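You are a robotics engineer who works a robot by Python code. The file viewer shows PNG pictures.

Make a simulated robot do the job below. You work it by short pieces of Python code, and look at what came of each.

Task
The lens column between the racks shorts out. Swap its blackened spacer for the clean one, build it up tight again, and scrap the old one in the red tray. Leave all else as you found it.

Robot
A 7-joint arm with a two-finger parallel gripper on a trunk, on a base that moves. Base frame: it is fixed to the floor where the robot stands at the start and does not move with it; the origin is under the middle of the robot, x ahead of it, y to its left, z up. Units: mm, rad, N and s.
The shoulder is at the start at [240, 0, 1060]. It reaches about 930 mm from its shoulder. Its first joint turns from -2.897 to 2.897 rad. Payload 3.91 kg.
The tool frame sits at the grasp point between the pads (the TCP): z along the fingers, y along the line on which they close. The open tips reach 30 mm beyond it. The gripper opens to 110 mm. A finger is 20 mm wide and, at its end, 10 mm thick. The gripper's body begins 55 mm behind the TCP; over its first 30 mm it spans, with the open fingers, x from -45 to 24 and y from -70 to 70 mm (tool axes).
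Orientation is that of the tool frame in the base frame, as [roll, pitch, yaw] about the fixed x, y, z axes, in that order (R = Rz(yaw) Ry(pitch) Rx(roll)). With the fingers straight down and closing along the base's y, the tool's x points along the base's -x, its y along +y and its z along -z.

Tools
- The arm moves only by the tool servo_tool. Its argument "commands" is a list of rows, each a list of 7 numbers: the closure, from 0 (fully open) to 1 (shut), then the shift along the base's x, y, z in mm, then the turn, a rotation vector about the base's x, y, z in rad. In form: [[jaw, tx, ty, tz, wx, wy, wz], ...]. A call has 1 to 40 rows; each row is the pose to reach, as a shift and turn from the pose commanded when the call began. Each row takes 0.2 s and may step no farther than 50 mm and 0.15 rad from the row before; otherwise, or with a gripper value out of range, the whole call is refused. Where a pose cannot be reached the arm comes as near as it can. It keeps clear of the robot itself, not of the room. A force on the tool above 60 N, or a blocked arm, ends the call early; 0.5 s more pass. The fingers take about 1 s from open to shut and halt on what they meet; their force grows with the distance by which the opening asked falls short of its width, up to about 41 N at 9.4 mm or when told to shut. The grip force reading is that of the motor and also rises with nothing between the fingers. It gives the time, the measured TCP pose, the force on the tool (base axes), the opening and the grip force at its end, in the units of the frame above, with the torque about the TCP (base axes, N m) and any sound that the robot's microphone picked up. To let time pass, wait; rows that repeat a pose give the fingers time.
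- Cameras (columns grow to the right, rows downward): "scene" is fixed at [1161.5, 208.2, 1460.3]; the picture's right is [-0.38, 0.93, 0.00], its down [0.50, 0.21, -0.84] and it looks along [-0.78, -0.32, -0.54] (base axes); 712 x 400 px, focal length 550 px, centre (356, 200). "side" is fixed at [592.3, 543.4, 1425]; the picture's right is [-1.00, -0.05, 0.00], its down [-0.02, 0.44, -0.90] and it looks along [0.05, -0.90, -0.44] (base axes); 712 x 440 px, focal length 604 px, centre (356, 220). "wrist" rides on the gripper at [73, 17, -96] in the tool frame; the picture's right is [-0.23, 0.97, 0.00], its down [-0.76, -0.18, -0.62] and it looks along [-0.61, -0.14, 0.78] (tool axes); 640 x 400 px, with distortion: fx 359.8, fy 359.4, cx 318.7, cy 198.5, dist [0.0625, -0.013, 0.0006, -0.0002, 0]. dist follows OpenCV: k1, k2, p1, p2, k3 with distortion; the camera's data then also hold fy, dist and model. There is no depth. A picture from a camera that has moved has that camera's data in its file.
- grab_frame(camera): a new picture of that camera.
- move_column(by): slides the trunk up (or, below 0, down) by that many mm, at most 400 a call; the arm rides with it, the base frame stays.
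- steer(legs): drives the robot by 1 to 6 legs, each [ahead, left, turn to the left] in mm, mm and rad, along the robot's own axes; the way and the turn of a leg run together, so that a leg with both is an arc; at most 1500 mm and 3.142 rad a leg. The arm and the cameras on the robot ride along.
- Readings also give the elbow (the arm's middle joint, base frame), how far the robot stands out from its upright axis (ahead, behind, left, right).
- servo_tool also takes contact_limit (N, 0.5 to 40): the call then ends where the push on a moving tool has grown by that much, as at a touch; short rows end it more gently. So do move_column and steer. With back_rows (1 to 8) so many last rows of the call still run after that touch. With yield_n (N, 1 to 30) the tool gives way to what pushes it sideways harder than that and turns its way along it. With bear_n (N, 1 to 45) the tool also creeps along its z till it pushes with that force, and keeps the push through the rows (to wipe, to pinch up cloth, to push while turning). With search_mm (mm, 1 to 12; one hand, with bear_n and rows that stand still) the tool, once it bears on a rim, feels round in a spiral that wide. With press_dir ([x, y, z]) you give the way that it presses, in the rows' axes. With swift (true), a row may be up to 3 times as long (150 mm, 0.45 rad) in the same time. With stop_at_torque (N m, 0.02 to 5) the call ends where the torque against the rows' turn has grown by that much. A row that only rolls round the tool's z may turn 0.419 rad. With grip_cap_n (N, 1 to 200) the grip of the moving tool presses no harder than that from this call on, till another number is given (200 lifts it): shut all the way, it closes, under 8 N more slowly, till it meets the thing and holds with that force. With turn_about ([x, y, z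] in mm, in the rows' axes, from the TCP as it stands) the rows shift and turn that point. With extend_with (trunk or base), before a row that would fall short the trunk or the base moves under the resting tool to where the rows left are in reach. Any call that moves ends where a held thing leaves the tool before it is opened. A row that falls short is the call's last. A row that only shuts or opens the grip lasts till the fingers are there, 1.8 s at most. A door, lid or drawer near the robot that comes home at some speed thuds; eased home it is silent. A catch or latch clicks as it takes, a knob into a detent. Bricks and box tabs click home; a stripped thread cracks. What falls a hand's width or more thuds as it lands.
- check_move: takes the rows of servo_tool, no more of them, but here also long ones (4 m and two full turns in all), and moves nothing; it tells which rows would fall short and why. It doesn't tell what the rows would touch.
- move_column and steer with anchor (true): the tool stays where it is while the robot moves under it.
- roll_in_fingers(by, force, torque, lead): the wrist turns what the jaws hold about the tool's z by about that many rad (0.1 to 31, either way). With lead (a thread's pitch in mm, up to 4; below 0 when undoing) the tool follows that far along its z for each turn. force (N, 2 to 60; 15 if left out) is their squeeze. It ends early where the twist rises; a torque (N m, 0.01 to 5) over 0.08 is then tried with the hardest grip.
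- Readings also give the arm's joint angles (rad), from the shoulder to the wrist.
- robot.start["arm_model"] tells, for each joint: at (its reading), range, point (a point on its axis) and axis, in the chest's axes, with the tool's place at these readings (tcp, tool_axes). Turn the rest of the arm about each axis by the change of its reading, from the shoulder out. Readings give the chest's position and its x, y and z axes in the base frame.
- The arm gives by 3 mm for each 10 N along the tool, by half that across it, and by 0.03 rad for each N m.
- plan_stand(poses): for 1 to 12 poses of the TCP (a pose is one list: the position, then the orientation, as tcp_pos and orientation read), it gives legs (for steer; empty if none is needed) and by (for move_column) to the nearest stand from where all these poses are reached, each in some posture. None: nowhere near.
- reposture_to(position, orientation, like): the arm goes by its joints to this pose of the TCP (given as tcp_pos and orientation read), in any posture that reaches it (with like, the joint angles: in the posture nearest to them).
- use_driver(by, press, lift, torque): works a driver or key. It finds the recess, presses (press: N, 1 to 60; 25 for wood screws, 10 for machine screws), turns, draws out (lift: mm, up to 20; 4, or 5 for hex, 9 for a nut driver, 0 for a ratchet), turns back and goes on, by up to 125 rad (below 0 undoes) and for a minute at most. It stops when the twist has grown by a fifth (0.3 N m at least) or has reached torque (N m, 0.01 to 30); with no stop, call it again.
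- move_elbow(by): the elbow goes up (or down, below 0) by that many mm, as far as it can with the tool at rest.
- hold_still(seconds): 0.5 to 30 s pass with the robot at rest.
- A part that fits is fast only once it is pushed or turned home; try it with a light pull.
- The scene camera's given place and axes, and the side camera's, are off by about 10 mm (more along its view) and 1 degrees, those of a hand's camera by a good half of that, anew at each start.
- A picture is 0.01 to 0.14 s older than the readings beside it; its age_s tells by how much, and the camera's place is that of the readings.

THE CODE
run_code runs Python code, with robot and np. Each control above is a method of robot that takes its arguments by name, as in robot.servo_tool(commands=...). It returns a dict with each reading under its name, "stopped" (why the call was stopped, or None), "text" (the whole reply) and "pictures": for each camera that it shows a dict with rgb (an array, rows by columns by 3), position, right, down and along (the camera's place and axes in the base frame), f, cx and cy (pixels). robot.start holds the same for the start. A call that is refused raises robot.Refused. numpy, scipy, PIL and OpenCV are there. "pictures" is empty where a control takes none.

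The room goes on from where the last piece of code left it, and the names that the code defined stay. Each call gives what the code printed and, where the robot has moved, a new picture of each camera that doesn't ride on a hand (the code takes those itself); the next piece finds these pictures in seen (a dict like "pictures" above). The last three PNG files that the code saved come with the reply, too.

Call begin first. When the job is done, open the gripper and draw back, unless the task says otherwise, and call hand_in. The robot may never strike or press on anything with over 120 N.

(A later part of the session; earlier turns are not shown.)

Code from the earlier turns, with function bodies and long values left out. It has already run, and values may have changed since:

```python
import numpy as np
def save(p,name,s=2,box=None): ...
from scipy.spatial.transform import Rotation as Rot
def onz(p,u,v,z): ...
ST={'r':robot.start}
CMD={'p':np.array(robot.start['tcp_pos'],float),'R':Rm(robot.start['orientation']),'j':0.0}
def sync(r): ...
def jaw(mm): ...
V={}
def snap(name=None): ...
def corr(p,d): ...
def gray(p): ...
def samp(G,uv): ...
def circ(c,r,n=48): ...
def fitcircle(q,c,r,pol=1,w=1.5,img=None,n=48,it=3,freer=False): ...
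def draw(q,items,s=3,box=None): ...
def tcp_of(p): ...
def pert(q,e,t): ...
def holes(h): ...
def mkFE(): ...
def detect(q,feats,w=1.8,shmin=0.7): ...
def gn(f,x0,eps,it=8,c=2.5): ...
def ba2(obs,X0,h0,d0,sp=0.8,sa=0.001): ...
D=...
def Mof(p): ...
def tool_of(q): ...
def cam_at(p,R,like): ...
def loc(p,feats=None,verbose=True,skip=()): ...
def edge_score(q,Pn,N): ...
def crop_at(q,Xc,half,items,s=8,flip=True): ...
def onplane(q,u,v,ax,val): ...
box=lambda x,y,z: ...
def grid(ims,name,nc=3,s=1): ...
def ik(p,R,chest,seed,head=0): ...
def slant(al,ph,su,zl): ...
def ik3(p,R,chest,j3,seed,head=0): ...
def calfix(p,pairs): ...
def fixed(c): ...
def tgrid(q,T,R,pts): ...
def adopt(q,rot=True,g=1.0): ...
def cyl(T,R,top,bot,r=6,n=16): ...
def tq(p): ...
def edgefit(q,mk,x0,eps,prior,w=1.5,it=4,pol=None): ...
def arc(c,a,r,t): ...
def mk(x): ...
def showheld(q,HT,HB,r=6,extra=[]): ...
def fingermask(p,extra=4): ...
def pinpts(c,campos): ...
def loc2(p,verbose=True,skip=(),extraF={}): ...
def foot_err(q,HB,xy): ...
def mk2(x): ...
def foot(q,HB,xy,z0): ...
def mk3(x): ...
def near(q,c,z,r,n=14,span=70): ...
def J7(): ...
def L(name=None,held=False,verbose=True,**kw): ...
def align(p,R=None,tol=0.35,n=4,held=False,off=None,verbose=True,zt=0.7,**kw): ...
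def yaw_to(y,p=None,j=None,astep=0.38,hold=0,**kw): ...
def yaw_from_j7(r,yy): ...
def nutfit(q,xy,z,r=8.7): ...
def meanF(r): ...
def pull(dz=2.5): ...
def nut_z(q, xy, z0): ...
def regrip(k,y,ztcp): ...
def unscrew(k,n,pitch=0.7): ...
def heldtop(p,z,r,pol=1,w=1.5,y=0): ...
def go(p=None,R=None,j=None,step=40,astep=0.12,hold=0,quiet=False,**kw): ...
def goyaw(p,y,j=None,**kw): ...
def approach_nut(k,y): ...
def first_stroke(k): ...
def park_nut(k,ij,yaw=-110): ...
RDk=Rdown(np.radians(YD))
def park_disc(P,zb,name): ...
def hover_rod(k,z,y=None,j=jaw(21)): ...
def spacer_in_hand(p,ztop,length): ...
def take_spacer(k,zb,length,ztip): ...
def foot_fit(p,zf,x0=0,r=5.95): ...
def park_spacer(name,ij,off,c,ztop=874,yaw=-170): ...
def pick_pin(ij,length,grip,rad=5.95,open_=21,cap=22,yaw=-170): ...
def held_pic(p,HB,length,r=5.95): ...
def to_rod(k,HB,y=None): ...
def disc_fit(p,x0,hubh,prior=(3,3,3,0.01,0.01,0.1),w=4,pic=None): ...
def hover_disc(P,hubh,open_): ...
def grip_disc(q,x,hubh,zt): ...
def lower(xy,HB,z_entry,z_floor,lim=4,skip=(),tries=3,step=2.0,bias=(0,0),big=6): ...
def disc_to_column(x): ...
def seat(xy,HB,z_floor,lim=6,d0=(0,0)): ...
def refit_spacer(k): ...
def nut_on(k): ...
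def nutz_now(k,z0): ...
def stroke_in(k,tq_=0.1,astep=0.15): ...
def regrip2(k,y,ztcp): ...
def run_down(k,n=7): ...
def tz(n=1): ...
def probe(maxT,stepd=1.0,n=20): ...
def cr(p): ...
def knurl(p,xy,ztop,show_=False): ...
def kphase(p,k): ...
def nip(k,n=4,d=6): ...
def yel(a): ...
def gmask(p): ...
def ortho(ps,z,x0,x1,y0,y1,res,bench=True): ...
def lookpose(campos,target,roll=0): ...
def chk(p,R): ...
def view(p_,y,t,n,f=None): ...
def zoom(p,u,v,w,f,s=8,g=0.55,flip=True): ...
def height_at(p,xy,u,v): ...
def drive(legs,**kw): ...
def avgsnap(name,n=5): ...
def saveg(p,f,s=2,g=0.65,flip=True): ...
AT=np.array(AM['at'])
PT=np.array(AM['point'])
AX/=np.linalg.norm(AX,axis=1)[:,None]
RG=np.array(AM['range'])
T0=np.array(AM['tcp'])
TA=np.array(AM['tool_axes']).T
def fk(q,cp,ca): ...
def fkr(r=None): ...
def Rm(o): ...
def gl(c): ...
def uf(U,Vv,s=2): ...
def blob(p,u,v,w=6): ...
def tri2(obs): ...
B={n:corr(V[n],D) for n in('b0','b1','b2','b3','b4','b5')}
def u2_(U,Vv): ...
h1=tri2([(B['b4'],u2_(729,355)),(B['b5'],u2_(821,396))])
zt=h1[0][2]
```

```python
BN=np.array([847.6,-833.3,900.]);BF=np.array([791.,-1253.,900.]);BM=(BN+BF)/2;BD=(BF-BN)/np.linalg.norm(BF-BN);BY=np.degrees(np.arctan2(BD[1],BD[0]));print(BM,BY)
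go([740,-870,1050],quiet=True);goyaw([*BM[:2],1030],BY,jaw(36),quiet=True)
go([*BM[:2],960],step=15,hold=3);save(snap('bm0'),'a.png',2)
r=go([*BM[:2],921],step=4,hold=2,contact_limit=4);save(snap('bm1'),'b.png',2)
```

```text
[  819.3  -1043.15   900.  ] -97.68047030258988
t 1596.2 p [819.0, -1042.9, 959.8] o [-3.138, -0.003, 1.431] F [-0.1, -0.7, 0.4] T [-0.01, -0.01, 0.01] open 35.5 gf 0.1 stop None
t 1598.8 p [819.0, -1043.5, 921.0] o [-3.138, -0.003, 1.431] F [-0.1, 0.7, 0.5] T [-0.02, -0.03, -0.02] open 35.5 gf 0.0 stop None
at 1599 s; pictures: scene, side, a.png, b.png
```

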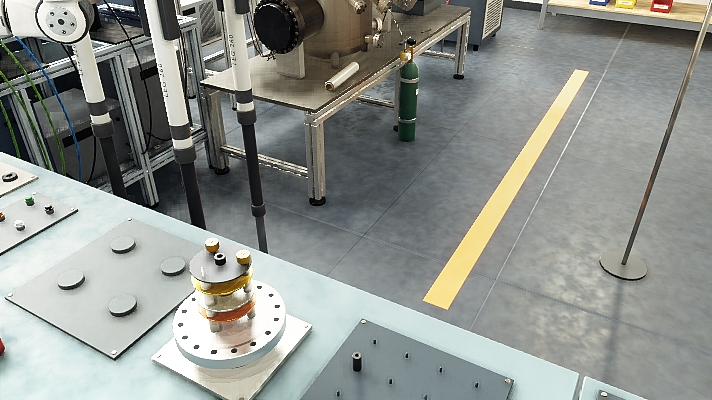

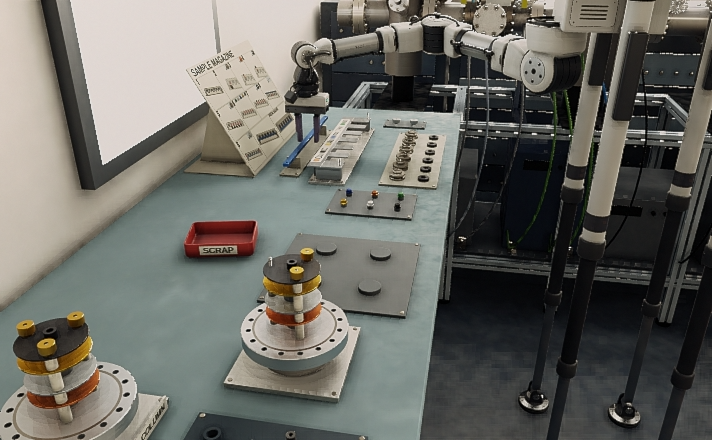

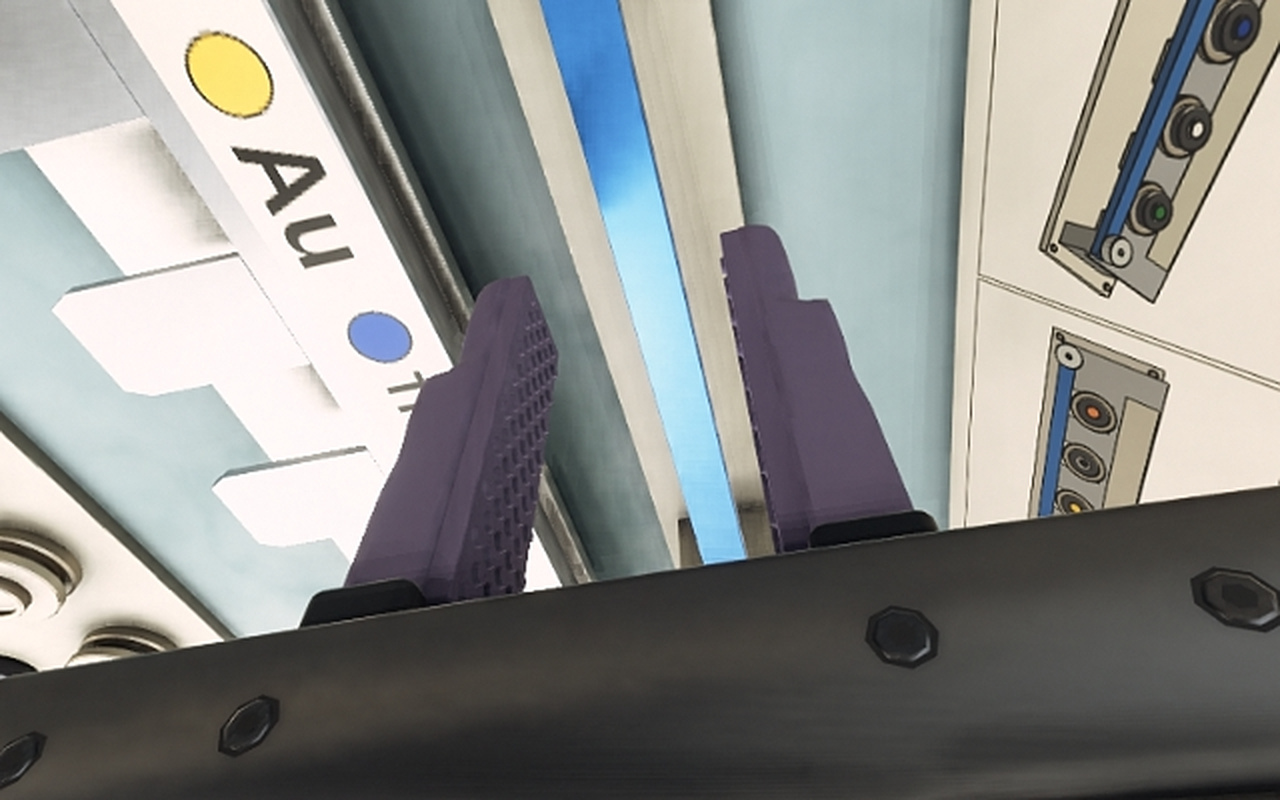

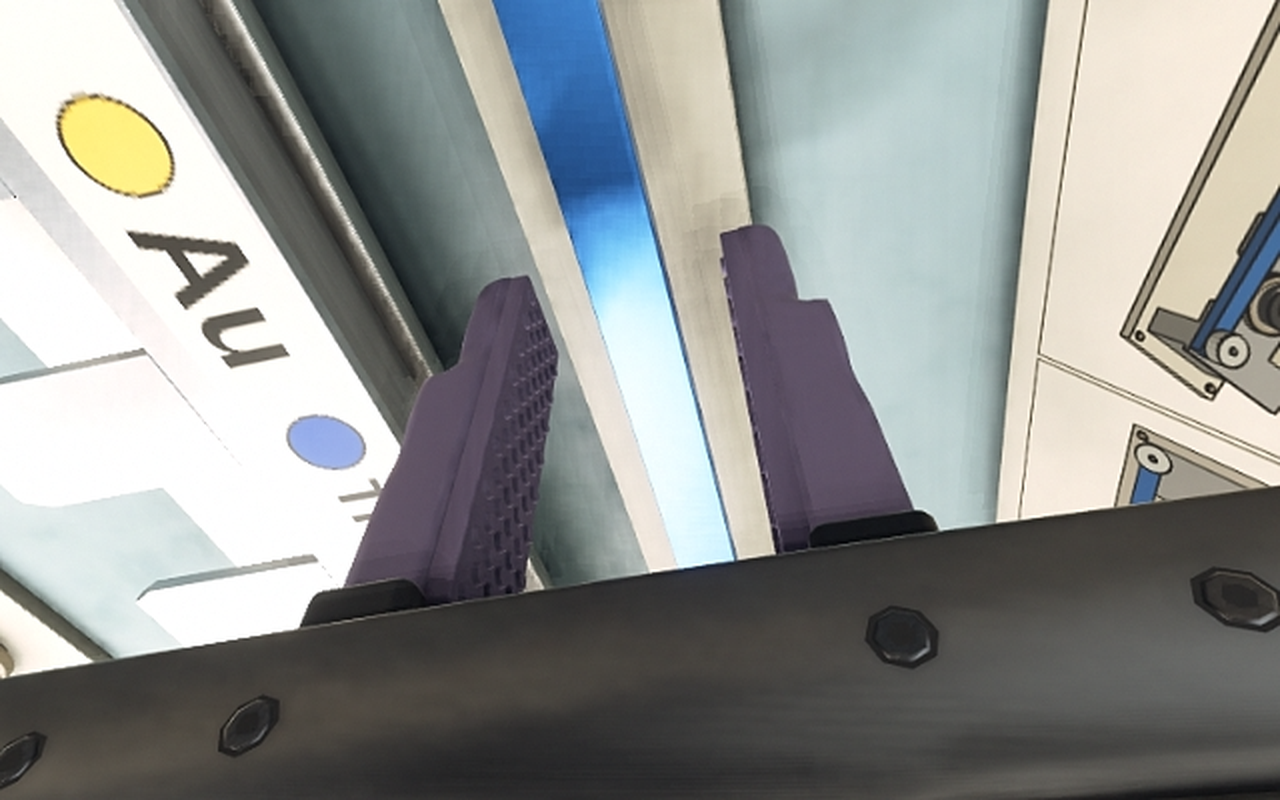

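```python
r=go(j=1,hold=6,grip_cap_n=20)
for i in range(4):
    r=go(CMD['p']+[0,0,1.2],hold=4,quiet=True);F=meanF(r);print(r['tcp_pos'],F,r['opening'],r['ft_torque'])
    if abs(F[2])>5: break
save(snap('bm2'),'a.png',2)
```

```text
t 1601.6 p [818.9, -1044.0, 920.9] o [-3.14, -0.003, 1.431] F [0.2, 0.9, -0.1] T [-0.02, 0.03, 0.02] open 13.6 gf 16.5 stop None
[818.9, -1044.0, 921.5] [ 0.24 -0.25 -1.11] 13.6 [-0.02, 0.0, 0.0]
[818.4, -1043.5, 923.0] [-0.08 -0.12 -1.44] 13.6 [0.03, -0.01, 0.03]
[817.7, -1042.8, 923.6] [-0.12 -0.28 -1.51] 13.6 [-0.02, 0.01, 0.03]
[818.2, -1042.2, 925.2] [ 0.31 -0.03 -1.32] 13.6 [-0.01, 0.01, 0.02]
at 1606 s; pictures: scene, side, a.png
```

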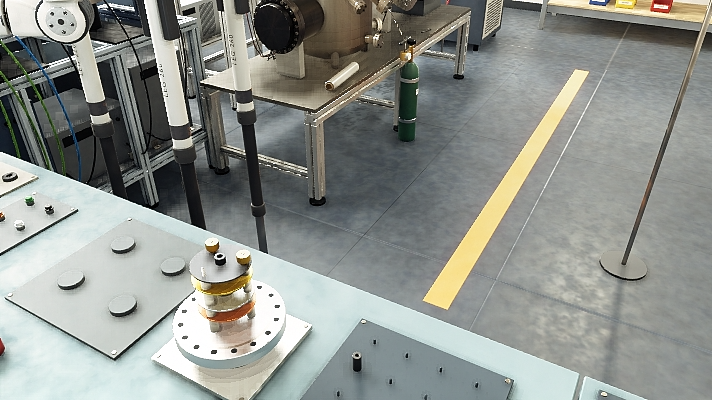

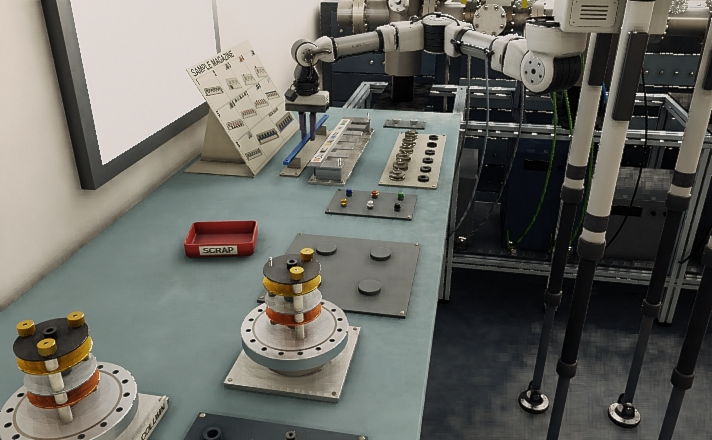

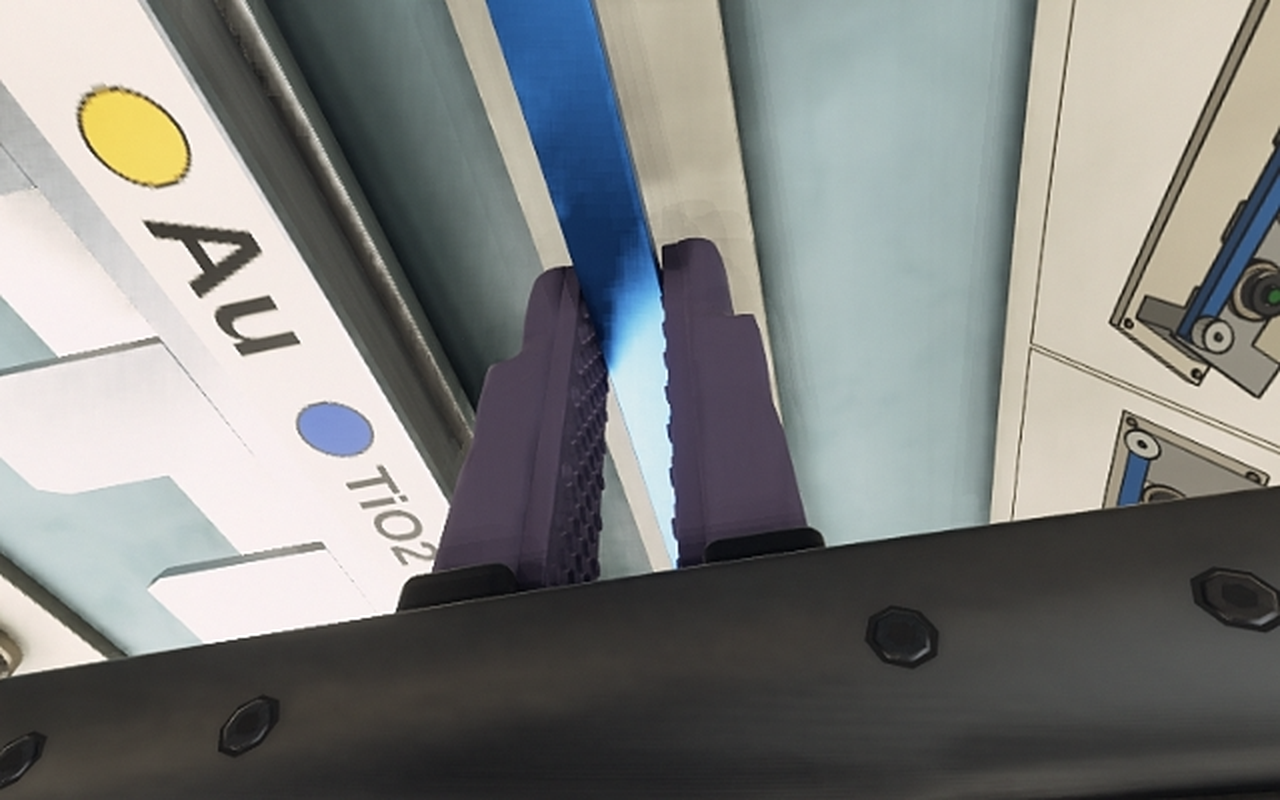

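```python
print(RDk,ST['r']['joint angles'])
BAR0=dict(p=np.array([*BM[:2],921.]),yaw=BY,base=ST['r']['robot x, y, heading'])
r=go(j=1,hold=3,grip_cap_n=30,quiet=True)
r=go([*BM[:2],1000],step=10,hold=1);assert not r['stopped']
r=go([660,-950,1000],step=20,quiet=True);assert not r['stopped']
r=go([640,-700,1000],step=20,quiet=True);assert not r['stopped']
r=goyaw([640,-560,1000],-6.6,step=15,astep=0.08,hold=2);assert not r['stopped']
p=corr(snap('pd'),D);save(p,'a.png',2)
g=corr(V['f18'],D);print(onz(corr(V['f9'],D),32,263,878))
```

```text
Rotation.from_matrix(array([[ 0.61083633,  0.79175689,  0.        ],
                            [ 0.79175689, -0.61083633,  0.        ],
                            [ 0.        ,  0.        , -1.        ]])) [0.82, 1.677, -1.719, 1.318, -1.426, 1.454, -1.073]
t 1609.1 p [820.5, -1044.5, 1000.0] o [-3.14, -0.003, 1.431] F [-0.1, -0.4, -1.4] T [0.0, -0.02, 0.02] open 13.4 gf 24.2 stop None
t 1619.2 p [640.6, -559.7, 1000.1] o [3.141, 0.004, 3.027] F [-0.6, -0.9, -1.8] T [0.03, 0.0, 0.02] open 13.4 gf 24.5 stop None
[ 716.8 -333.7  878. ]
at 1619 s; pictures: scene, side, a.png
```

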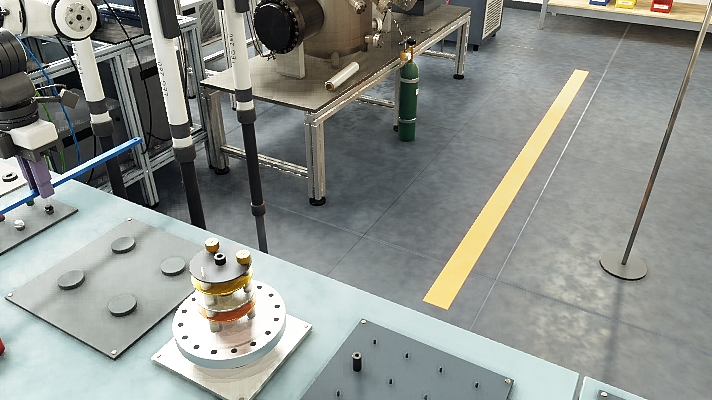

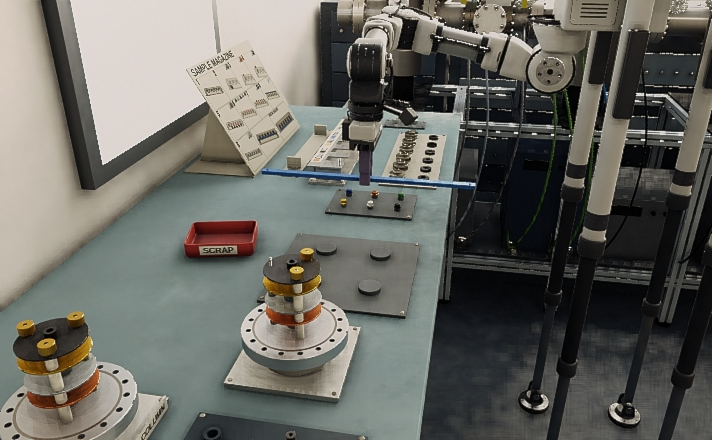

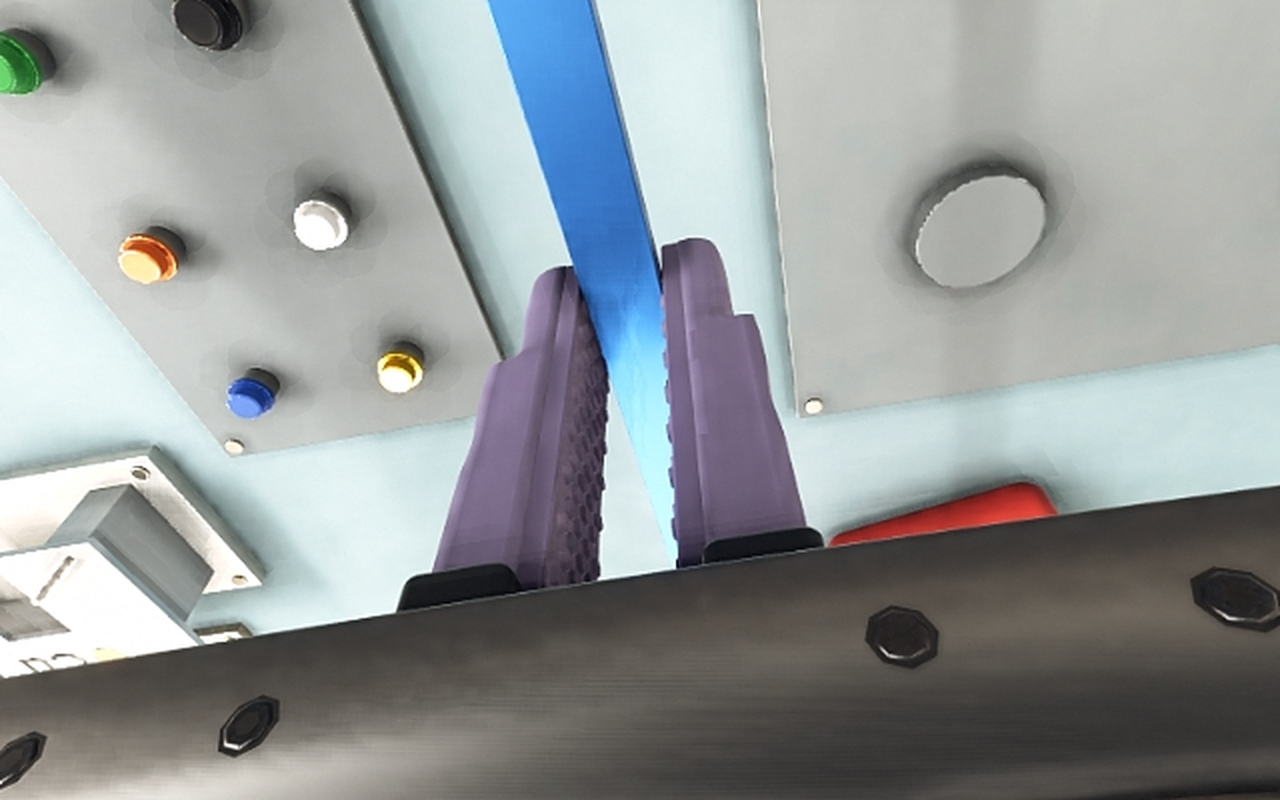

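```python
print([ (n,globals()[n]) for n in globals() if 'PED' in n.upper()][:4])
print(fitcircle(p,onz(p,*u2_(980,230),876),17,0,4)[:2])
r=go([560,-420,1010],step=15,hold=2);p=corr(snap('pd2'),D);save(p,'a.png',2);print(r['elbow'])
sd=fixed('side');print([onz(sd,u,v,876) for u,v in((326,247),(380,252),(369,286))])
```

```text
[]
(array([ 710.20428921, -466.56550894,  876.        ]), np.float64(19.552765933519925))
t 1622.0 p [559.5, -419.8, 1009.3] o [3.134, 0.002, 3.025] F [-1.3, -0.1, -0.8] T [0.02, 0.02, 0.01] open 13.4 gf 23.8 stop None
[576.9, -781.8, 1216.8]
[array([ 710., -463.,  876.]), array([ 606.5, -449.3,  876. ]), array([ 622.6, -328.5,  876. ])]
at 1622 s; pictures: scene, side, a.png
```

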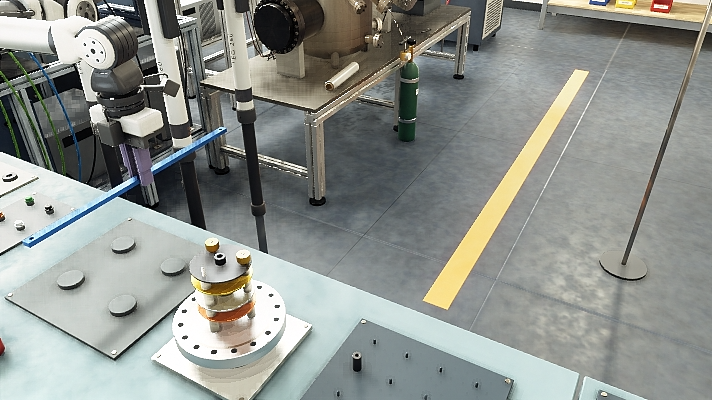

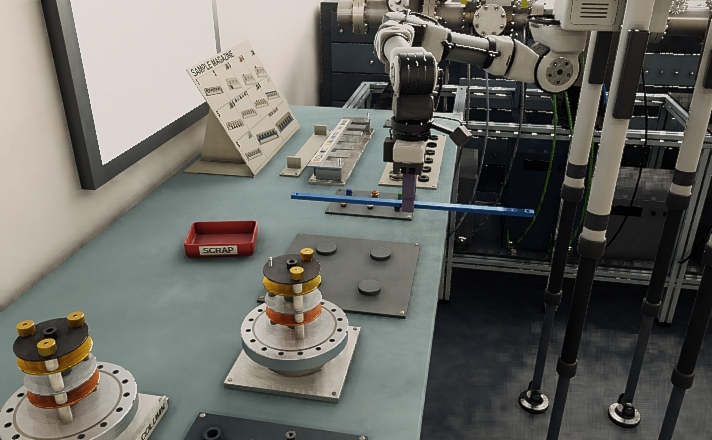

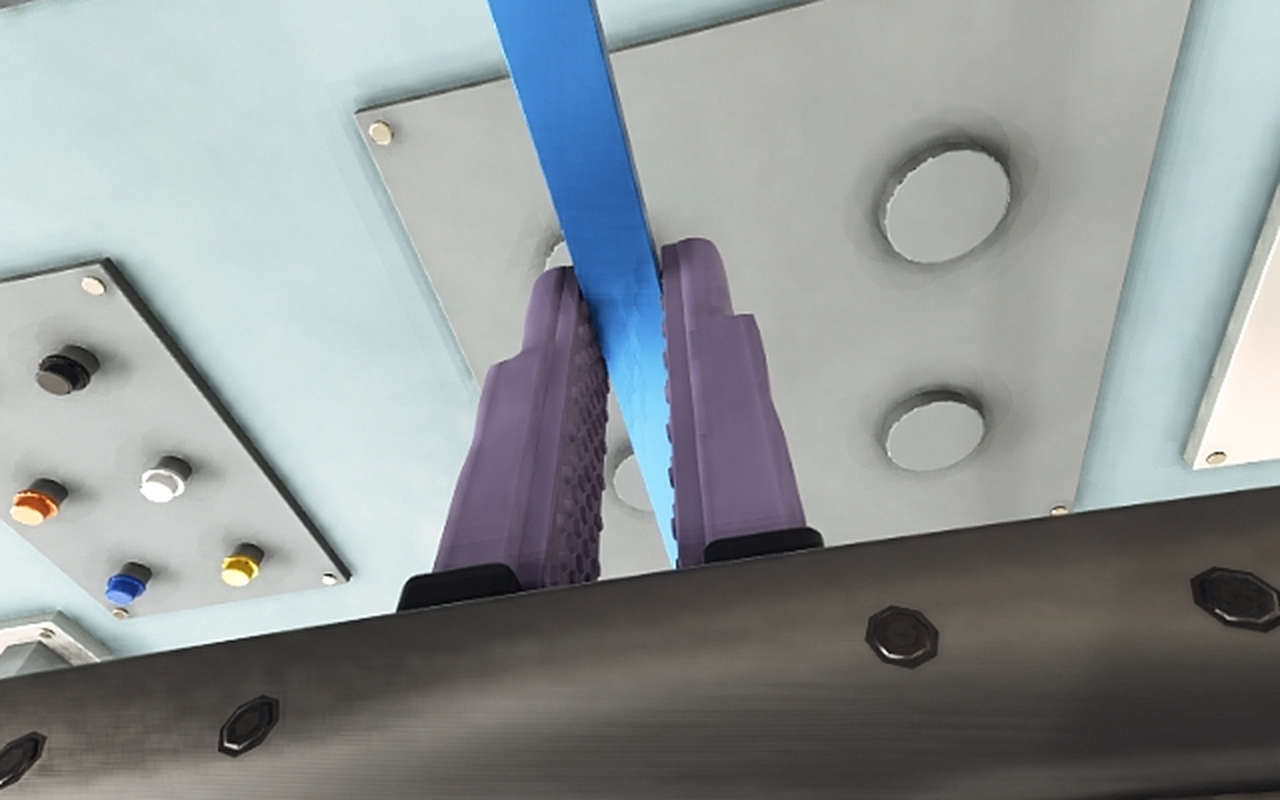

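```python
pa=fitcircle(p,onz(p,*u2_(947,206),874),19.5,0,3)[:2];pb=fitcircle(p,onz(p,*u2_(935,435),874),19.5,0,3)[:2];print(pa,pb)
print(tri2([(p,u2_(935,435)),(corr(V['f9'],D),u2_(62,531))]))
PM=(pa[0]+pb[0])/2;PYAW=np.degrees(np.arctan2(*(pb[0]-pa[0])[[1,0]]));print(PM,PYAW)
r=goyaw([*PM[:2],990],PYAW,step=15,quiet=True);r=go([*PM[:2],915],step=10,hold=2);assert not r['stopped']
r=go([*PM[:2],896],step=1.0,hold=2,contact_limit=2.5);save(snap('pd3'),'a.png',2);print(r['tcp_pos'],meanF(robot.hold_still(seconds=1)))
```

```text
(array([ 622.28459146, -333.1895313 ,  874.        ]), np.float64(19.612306767226237)) (array([ 726.2395653 , -347.43841307,  874.        ]), np.float64(19.609456758752778))
(array([ 725.7, -346.5,  872.8]), [array([-0.1, -0.6]), array([-0. ,  0.4])])
[ 674.26207838 -340.31397219  874.        ] -7.804772545535254
t 1626.5 p [674.5, -341.0, 914.6] o [3.138, 0.0, 3.007] F [-0.4, 0.1, -0.8] T [0.02, 0.01, 0.0] open 13.4 gf 23.9 stop None
STOP: stopped in row 19: the force on the tool changed by as much as was ask F [0.1, 0.4, 0.4] None open 13.4
[675.5, -340.0, 899.7] [ 0.33 -0.07  0.33]
at 1632 s; pictures: scene, side, a.png
```

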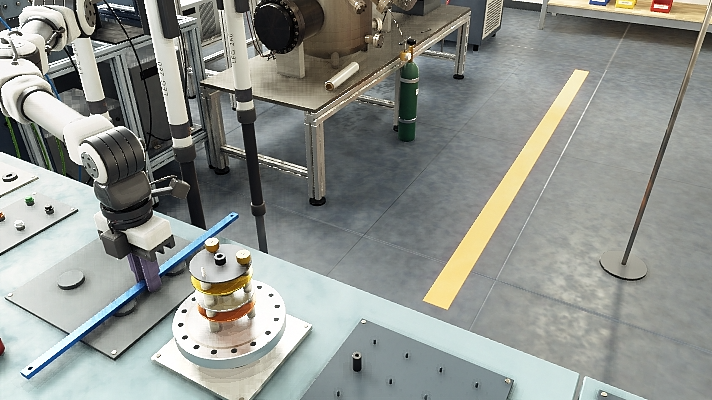

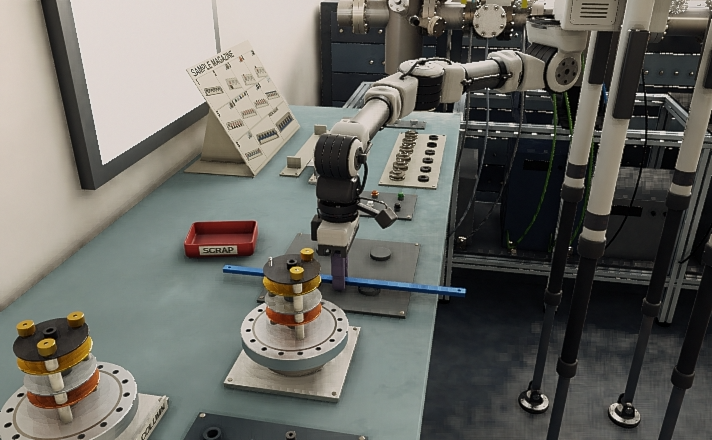

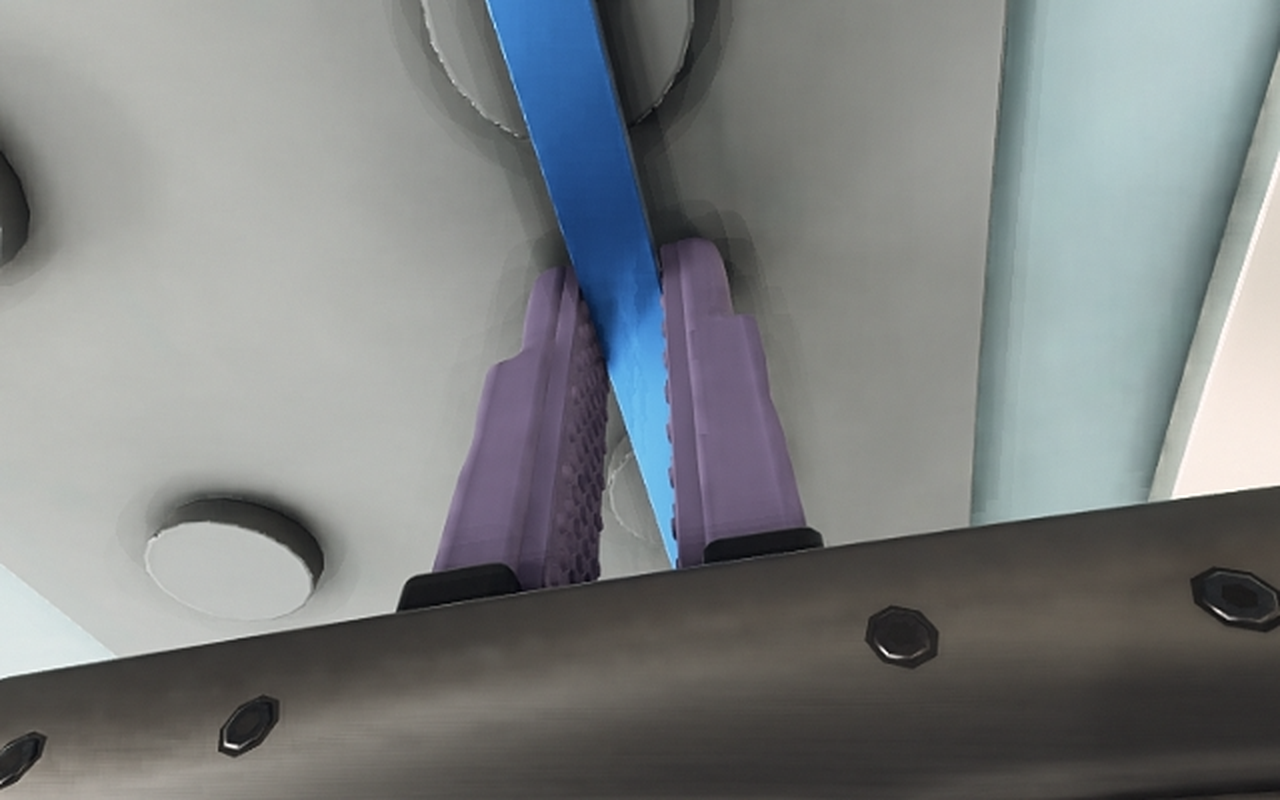

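```python
go(j=jaw(30),hold=4,quiet=True);go([*PM[:2],1000],step=15,quiet=True)
save(view([470,-350,1010],PYAW,-25,'be0'),'a.png',2)
save(view([440,-400,1010],PYAW+35,-10,'be1'),'b.png',2)
view([600,-640,1120],-7,0,'tmp')
r=drive([[-300,0,0],[-200,590,0]]);print(r['text'])
```

```text
be0 [563.7, -722.2, 1158.0] -1.295 None
be1 [564.9, -733.8, 1183.5] -1.669 None
tmp [553.7, -991.9, 1245.2] -1.484 None
base [-429.7, -190.2, -0.109] tcp [169.9, 16.5, 1117.5] elbow [132.6, -336.0, 1248.0] stop None
clock: 1649.5
tcp_pos: [169.9, 16.5, 1117.5]
orientation: [3.138, -0.003, 3.034]
contact_force: [-0.5, 0.2, 0.2]
ft_torque: [0.0, 0.02, -0.01]
opening: 30.6
gripper_force: 0.1
joint angles: [0.342, 1.85, -1.262, 1.927, -1.194, 1.744, -1.482]
elbow: [132.6, -336.0, 1248.0]
trunk travel left (down, up): [-652.0, 31.0]
robot x, y, heading: [-429.7, -190.2, -0.109]
stands out: [654.0, 340.0, 340.0, 340.0]
chest position: [-291.3, -204.6, 1136.4]
chest axes: [[0.994, -0.109, -0.0002], [0.109, 0.994, -0.0008], [0.0003, 0.0008, 1.0]]
at 1649 s; pictures: scene, side, a.png, b.png
```

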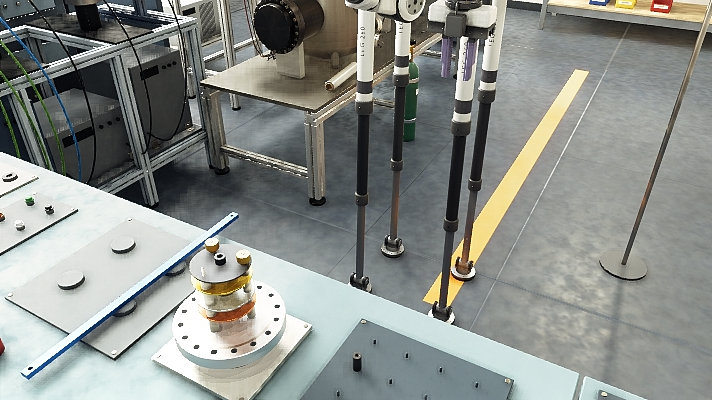

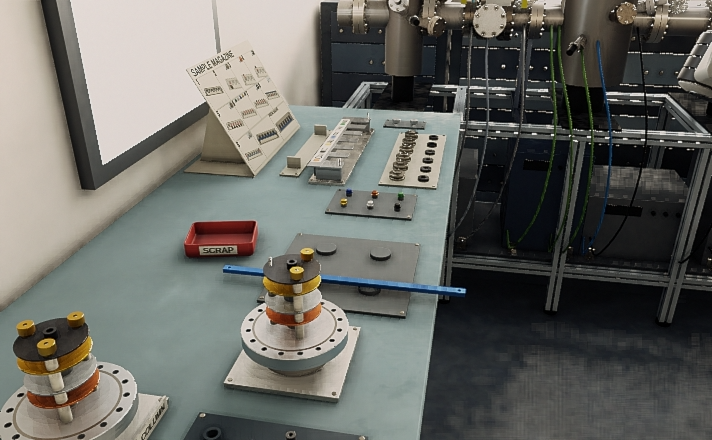

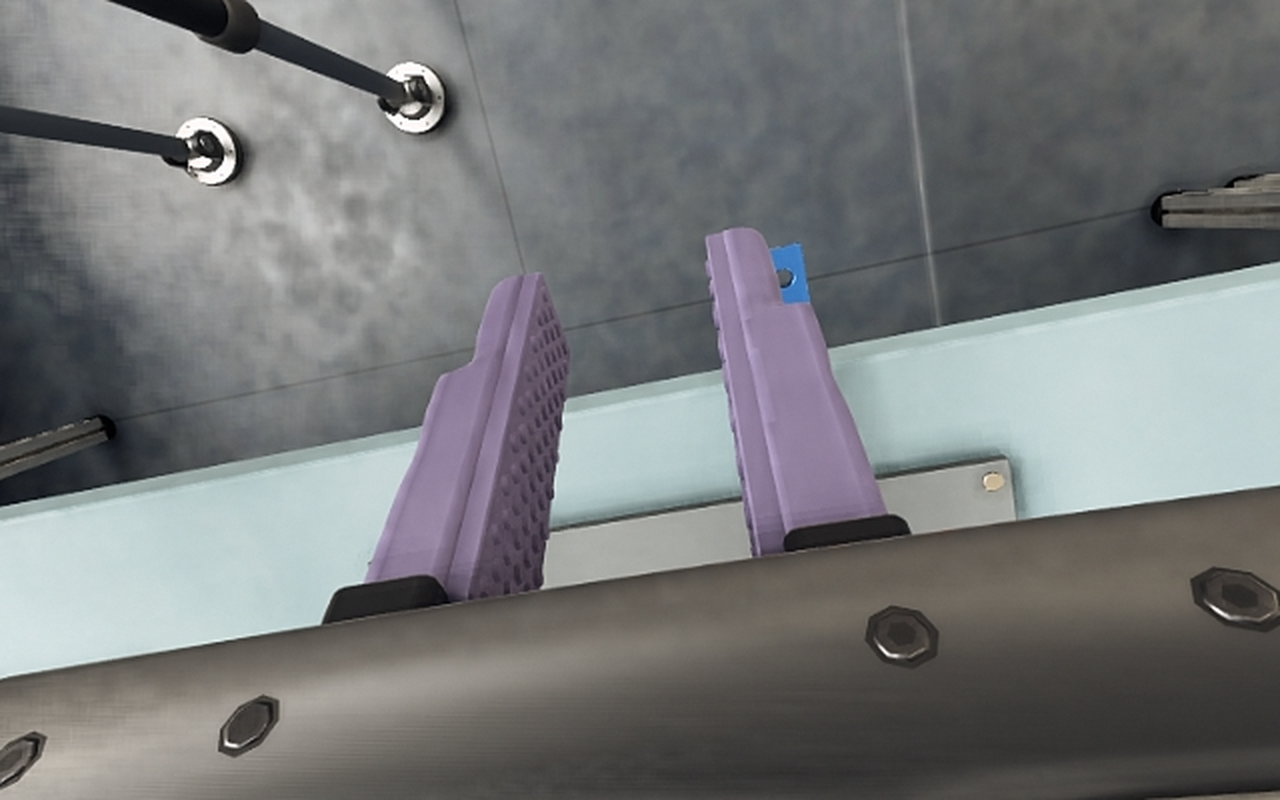

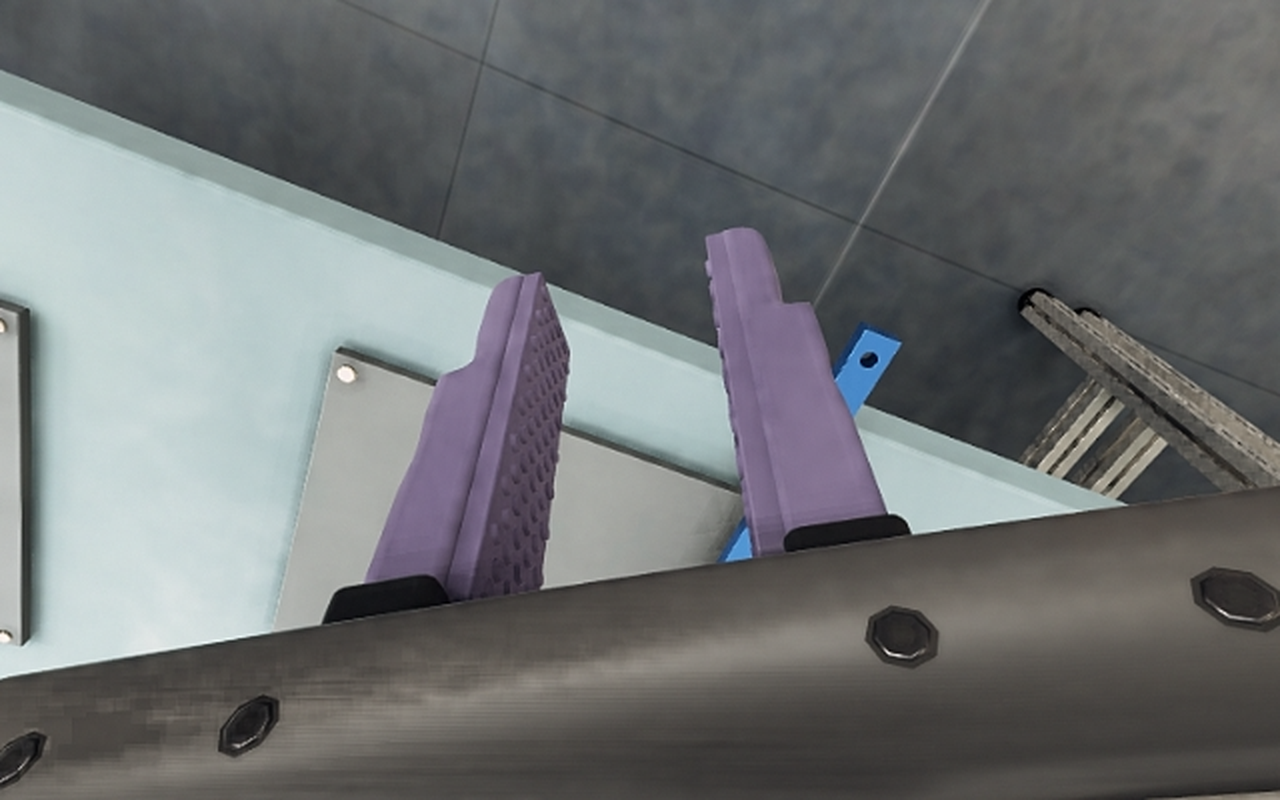

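```python
from scipy.optimize import least_squares
def Rlev(yaw,pitch=0,roll=0):
    y,p=np.radians([yaw,pitch]);z=np.array([np.cos(y)*np.cos(p),np.sin(y)*np.cos(p),np.sin(p)]);x=np.array([-np.cos(y)*np.sin(p),-np.sin(y)*np.sin(p),np.cos(p)])
    return Rot.from_matrix(np.stack([x,np.cross(z,x),z],1))*Rot.from_euler('z',np.radians(roll))
def rodr(a,t):
    K_=np.array([[0,-a[2],a[1]],[a[2],0,-a[0]],[-a[1],a[0],0]]);return np.eye(3)+np.sin(t)*K_+(1-np.cos(t))*K_@K_
def fk(q,cp,ca):
    R=np.eye(3);t=np.zeros(3);P=[];A=[]
    for i in range(7):
        P.append(R@PT[i]+t);A.append(R@AX[i]);Ri=rodr(AX[i],q[i]-AT[i]);t=t+R@(PT[i]-Ri@PT[i]);R=R@Ri
    C=np.array(ca).T;cp=np.array(cp)
    return np.array(P)@C.T+cp,np.array(A)@C.T,C@(R@T0+t)+cp,C@R@TA
def ik7(p,R,cp,ca,q0,fix=None,w=0.0):
    Rt=R.as_matrix()
    def f(q):
        P,A,t,M=fk(q,cp,ca);e=[(t-p),(M-Rt).ravel()*200,(q-q0)*w]
        if fix is not None: e.append([(q[fix[0]]-fix[1])*300])
        return np.concatenate(e)
    s=least_squares(f,np.clip(q0,RG[:,0]+1e-3,RG[:,1]-1e-3),bounds=(RG[:,0],RG[:,1]),max_nfev=60);P,A,t,M=fk(s.x,cp,ca)
    return s.x,np.linalg.norm(t-p)+np.abs(M-Rt).max()*200,P
rng=np.random.default_rng(0)
for lat,yw in((0,0),(100,0),(0,-15),(-100,0),(0,15)):
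    print('lat',lat,'yaw',yw);R=Rlev(yw,-1);p_=np.array([100+520,lat,66.])+R.apply([0,0,205])
    for j1 in(-0.6,-0.3,0,0.3,0.6,0.9):
        sol=[]
        for s5,s7,j6 in((-1,-2,0.4),(1,2,0.4),(-2,-1,-0.4),(2,1,-0.4),(2,-2,0.4),(-2,2,0.4)):
            q_,e,P=ik7(p_,R,[0,0,520],np.eye(3),np.array([j1,0.5,-j1,0.8,s5,j6,s7]),fix=(0,j1))
            if e<1 and abs(q_[0]-j1)<0.02 and not any(np.abs(q_-s).max()<0.05 for s in sol): sol.append(q_);print('  ',q_.round(2),'elbow',P[3].round(0),'margin %.2f'%np.minimum(q_-RG[:,0],RG[:,1]-q_).min())
```

```text
lat 0 yaw 0
   [-0.3   0.49  0.61  0.8  -0.74  0.35 -2.72] elbow [294.  39. 217.] margin 0.28
   [-0.3   0.49  0.61  0.8   2.41 -0.35  0.42] elbow [294.  39. 217.] margin 0.46
   [ 0.3   0.49 -0.61  0.8   0.74  0.35  2.72] elbow [294. -39. 217.] margin 0.28
   [ 0.3   0.49 -0.61  0.8  -2.4  -0.35 -0.42] elbow [294. -39. 217.] margin 0.46
lat 100 yaw 0
   [-0.6   0.62  1.01  0.73 -0.73  0.4  -2.99] elbow [301. 102. 237.] margin 0.01
   [-0.6   0.62  1.01  0.73  2.41 -0.4   0.15] elbow [301. 102. 237.] margin 0.45
   [-0.3   0.5   0.23  0.73  0.28  0.35  2.77] elbow [297.  52. 221.] margin 0.23
   [-0.3   0.5   0.23  0.73 -2.86 -0.35 -0.37] elbow [297.  52. 221.] margin 0.00
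   [-0.    0.52 -0.41  0.73 -2.19 -0.44 -0.68] elbow [305.  14. 223.] margin 0.67
   [ 0.    0.52 -0.41  0.73  0.95  0.44  2.46] elbow [305.  14. 223.] margin 0.54
   [ 0.3   0.77 -1.49  0.73 -1.28 -0.74 -0.77] elbow [352. -41. 264.] margin 0.70
   [ 0.3   0.77 -1.5   0.73  1.87  0.75  2.37] elbow [352. -41. 264.] margin 0.63
lat 0 yaw -15
   [-0.3   0.49  0.61  0.8   0.06  0.34  2.82] elbow [294.  39. 217.] margin 0.19
   [ 0.    0.45 -0.    0.8   0.74  0.39  2.45] elbow [289.  -0. 212.] margin 0.56
   [-0.    0.45 -0.    0.8  -2.4  -0.39 -0.7 ] elbow [289.  -0. 211.] margin 0.46
   [ 0.3   0.49 -0.61  0.8  -1.9  -0.51 -0.87] elbow [294. -39. 217.] margin 0.77
   [ 0.3   0.49 -0.61  0.8   1.24  0.51  2.27] elbow [294. -39. 217.] margin 0.73
lat -100 yaw 0
   [-0.3   0.77  1.5   0.73 -1.87  0.75 -2.37] elbow [352.  41. 264.] margin 0.63
   [-0.3   0.77  1.5   0.73  1.28 -0.74  0.77] elbow [352.  41. 264.] margin 0.70
   [-0.    0.52  0.41  0.73 -0.95  0.44 -2.46] elbow [305. -14. 223.] margin 0.54
   [ 0.    0.52  0.41  0.73  2.19 -0.44  0.68] elbow [305. -14. 223.] margin 0.67
   [ 0.3   0.5  -0.23  0.73 -0.28  0.35 -2.77] elbow [297. -52. 221.] margin 0.23
   [ 0.3   0.5  -0.23  0.73  2.86 -0.35  0.37] elbow [297. -52. 221.] margin 0.00
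   [ 0.6   0.62 -1.01  0.73  0.73  0.4   2.99] elbow [ 301. -102.  237.] margin 0.01
   [ 0.6   0.62 -1.01  0.73 -2.41 -0.4  -0.15] elbow [ 301. -102.  237.] margin 0.45
lat 0 yaw 15
   [-0.3   0.49  0.61  0.8  -1.24  0.51 -2.27] elbow [294.  39. 217.] margin 0.73
   [-0.3   0.49  0.61  0.8   1.9  -0.51  0.87] elbow [294.  39. 217.] margin 0.77
   [-0.    0.45  0.    0.8  -0.74  0.39 -2.45] elbow [289.  -0. 212.] margin 0.56
   [ 0.    0.45 -0.    0.8   2.4  -0.39  0.7 ] elbow [289.  -0. 211.] margin 0.46
   [ 0.3   0.49 -0.61  0.8  -0.06  0.34 -2.82] elbow [294. -39. 217.] margin 0.19
at 1649 s; pictures: none, as the robot has not moved
```

```python
e0=corr(V['be0'],D);e1=corr(V['be1'],D);hh=tri2([(e0,u2_(786,278)),(e1,u2_(869,359))]);print(hh,onz(e0,*u2_(786,278),882),onz(e1,*u2_(869,359),882))
r=drive([[-60,-150,0]])
PD=np.array([np.cos(np.radians(PYAW)),np.sin(np.radians(PYAW)),0]);BE=np.r_[PM[:2],878]-211.8*PD;print(BE)
cp,ca=r['chest position'],r['chest axes'];RGp=Rlev(PYAW,8)
for s in(30,-120):
    p_=BE+s*PD;print('pose',p_.round(0))
    for j1 in(-0.6,-0.3,0,0.3,0.6):
        sol=[]
        for s5,s7,j6 in((1,2,0.4),(-2,-1,-0.4),(2,2,0.4)):
            q_,e,P=ik7(p_,RGp,cp,ca,np.array([j1,0.7,-j1,1.0,s5,j6,s7]),fix=(0,j1))
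            if e<1 and abs(q_[0]-j1)<0.02 and not any(np.abs(q_-s_).max()<0.05 for s_ in sol): sol.append(q_);print('  ',q_.round(2),'elbow',P[3].round(0),'margin %.2f'%np.minimum(q_-RG[:,0],RG[:,1]-q_).min())
print(r['joint angles'])
```

```text
(array([ 474.3, -311.5,  876.6]), [array([ 0.2, -0.4]), array([-0.4,  0.2])]) [ 474.  -312.1  882. ] [ 472.  -313.6  882. ]
base [-504.8, -332.5, -0.106] tcp [94.3, -129.0, 1118.0] elbow [58.6, -479.8, 1243.7] stop None
[ 464.42408082 -311.55193505  878.        ]
pose [ 494. -316.  878.]
   [-0.6   0.56  0.6   1.19  0.72  0.09  2.11] elbow [ -69. -276.  849.] margin 0.90
   [-0.6   0.56  0.6   1.19 -2.42 -0.09 -1.04] elbow [ -69. -276.  849.] margin 0.45
   [-0.3   0.51  0.1   1.19  1.44  0.23  1.62] elbow [ -67. -325.  840.] margin 1.16
   [-0.3   0.51  0.1   1.19 -1.7  -0.23 -1.52] elbow [ -67. -325.  840.] margin 1.16
   [ 0.    0.53 -0.38  1.19  1.67  0.38  1.61] elbow [ -59. -370.  843.] margin 1.16
   [-0.    0.53 -0.38  1.19 -1.47 -0.38 -1.53] elbow [ -59. -370.  843.] margin 1.16
   [ 0.3   0.66 -0.95  1.19  1.9   0.59  1.71] elbow [ -40. -428.  866.] margin 0.96
   [ 0.3   0.66 -0.95  1.19 -1.24 -0.59 -1.43] elbow [ -40. -428.  866.] margin 1.16
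pose [ 346. -295.  878.]
   [-0.6   0.09  0.29  1.76  1.92  0.35  1.12] elbow [-204. -337.  783.] margin 0.80
   [-0.6   0.09  0.29  1.76 -1.22 -0.35 -2.02] elbow [-204. -337.  783.] margin 0.80
   [-0.3   0.09 -0.03  1.76  1.92  0.38  1.15] elbow [-202. -346.  783.] margin 0.80
   [-0.3   0.09 -0.03  1.76 -1.22 -0.38 -1.99] elbow [-202. -346.  783.] margin 0.80
   [ 0.    0.1  -0.36  1.76  1.92  0.41  1.17] elbow [-200. -355.  783.] margin 0.80
   [ 0.    0.1  -0.36  1.76 -1.22 -0.41 -1.97] elbow [-200. -355.  783.] margin 0.80
   [ 0.3   0.11 -0.68  1.76  1.92  0.44  1.2 ] elbow [-197. -367.  783.] margin 0.80
   [ 0.3   0.11 -0.68  1.76 -1.22 -0.44 -1.94] elbow [-197. -367.  783.] margin 0.80
   [ 0.6   0.16 -1.03  1.76  1.93  0.5   1.25] elbow [-191. -387.  786.] margin 0.80
   [ 0.6   0.16 -1.03  1.76 -1.21 -0.5  -1.89] elbow [-191. -387.  786.] margin 0.80
[0.344, 1.85, -1.262, 1.927, -1.194, 1.744, -1.482]
at 1652 s; pictures: scene, side
```

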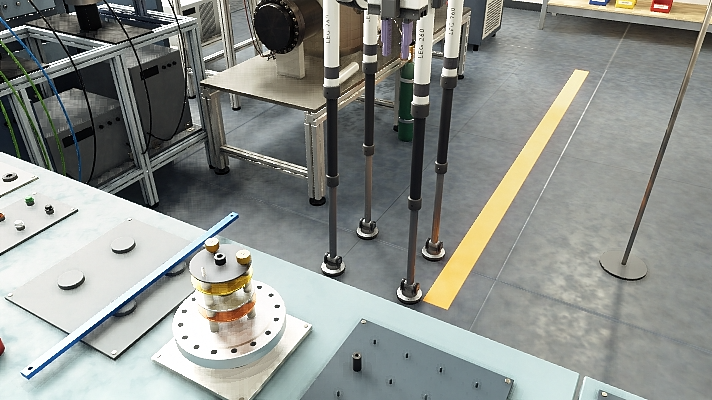

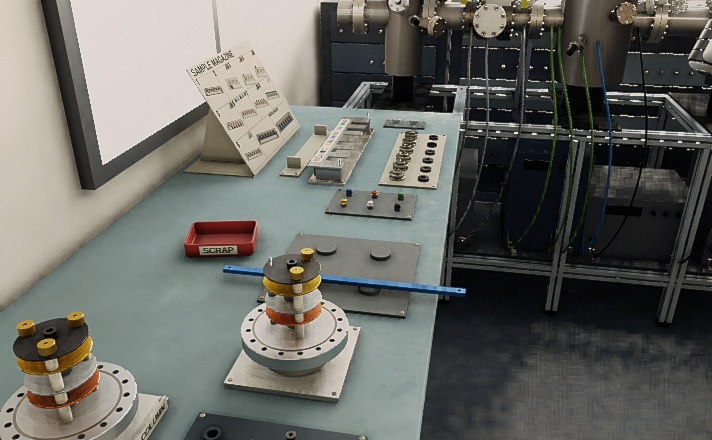

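```python
p_=BE-190*PD+[0,0,10];q_,e,P=ik7(p_,RGp,cp,ca,np.array([0,0,-0.3,1.9,1.9,0.4,1.1]),fix=(0,0.0));print(p_,q_.round(2),e,P[3])
try:
    r=robot.reposture_to(position=p_.tolist(),orientation=RGp.as_euler('xyz').tolist(),like=q_.tolist());sync(r);print(r['text'])
except robot.Refused as ex: print('REF',ex)
```

```text
[ 276.18413967 -285.75029644  888.        ] [ 0.   -0.09 -0.38  1.98  1.95  0.42  1.07] 0.00710235897314742 [-265.5095612  -347.54655804  776.47629896]
REF it found no way there; nothing moved
at 1652 s; pictures: scene, side
```

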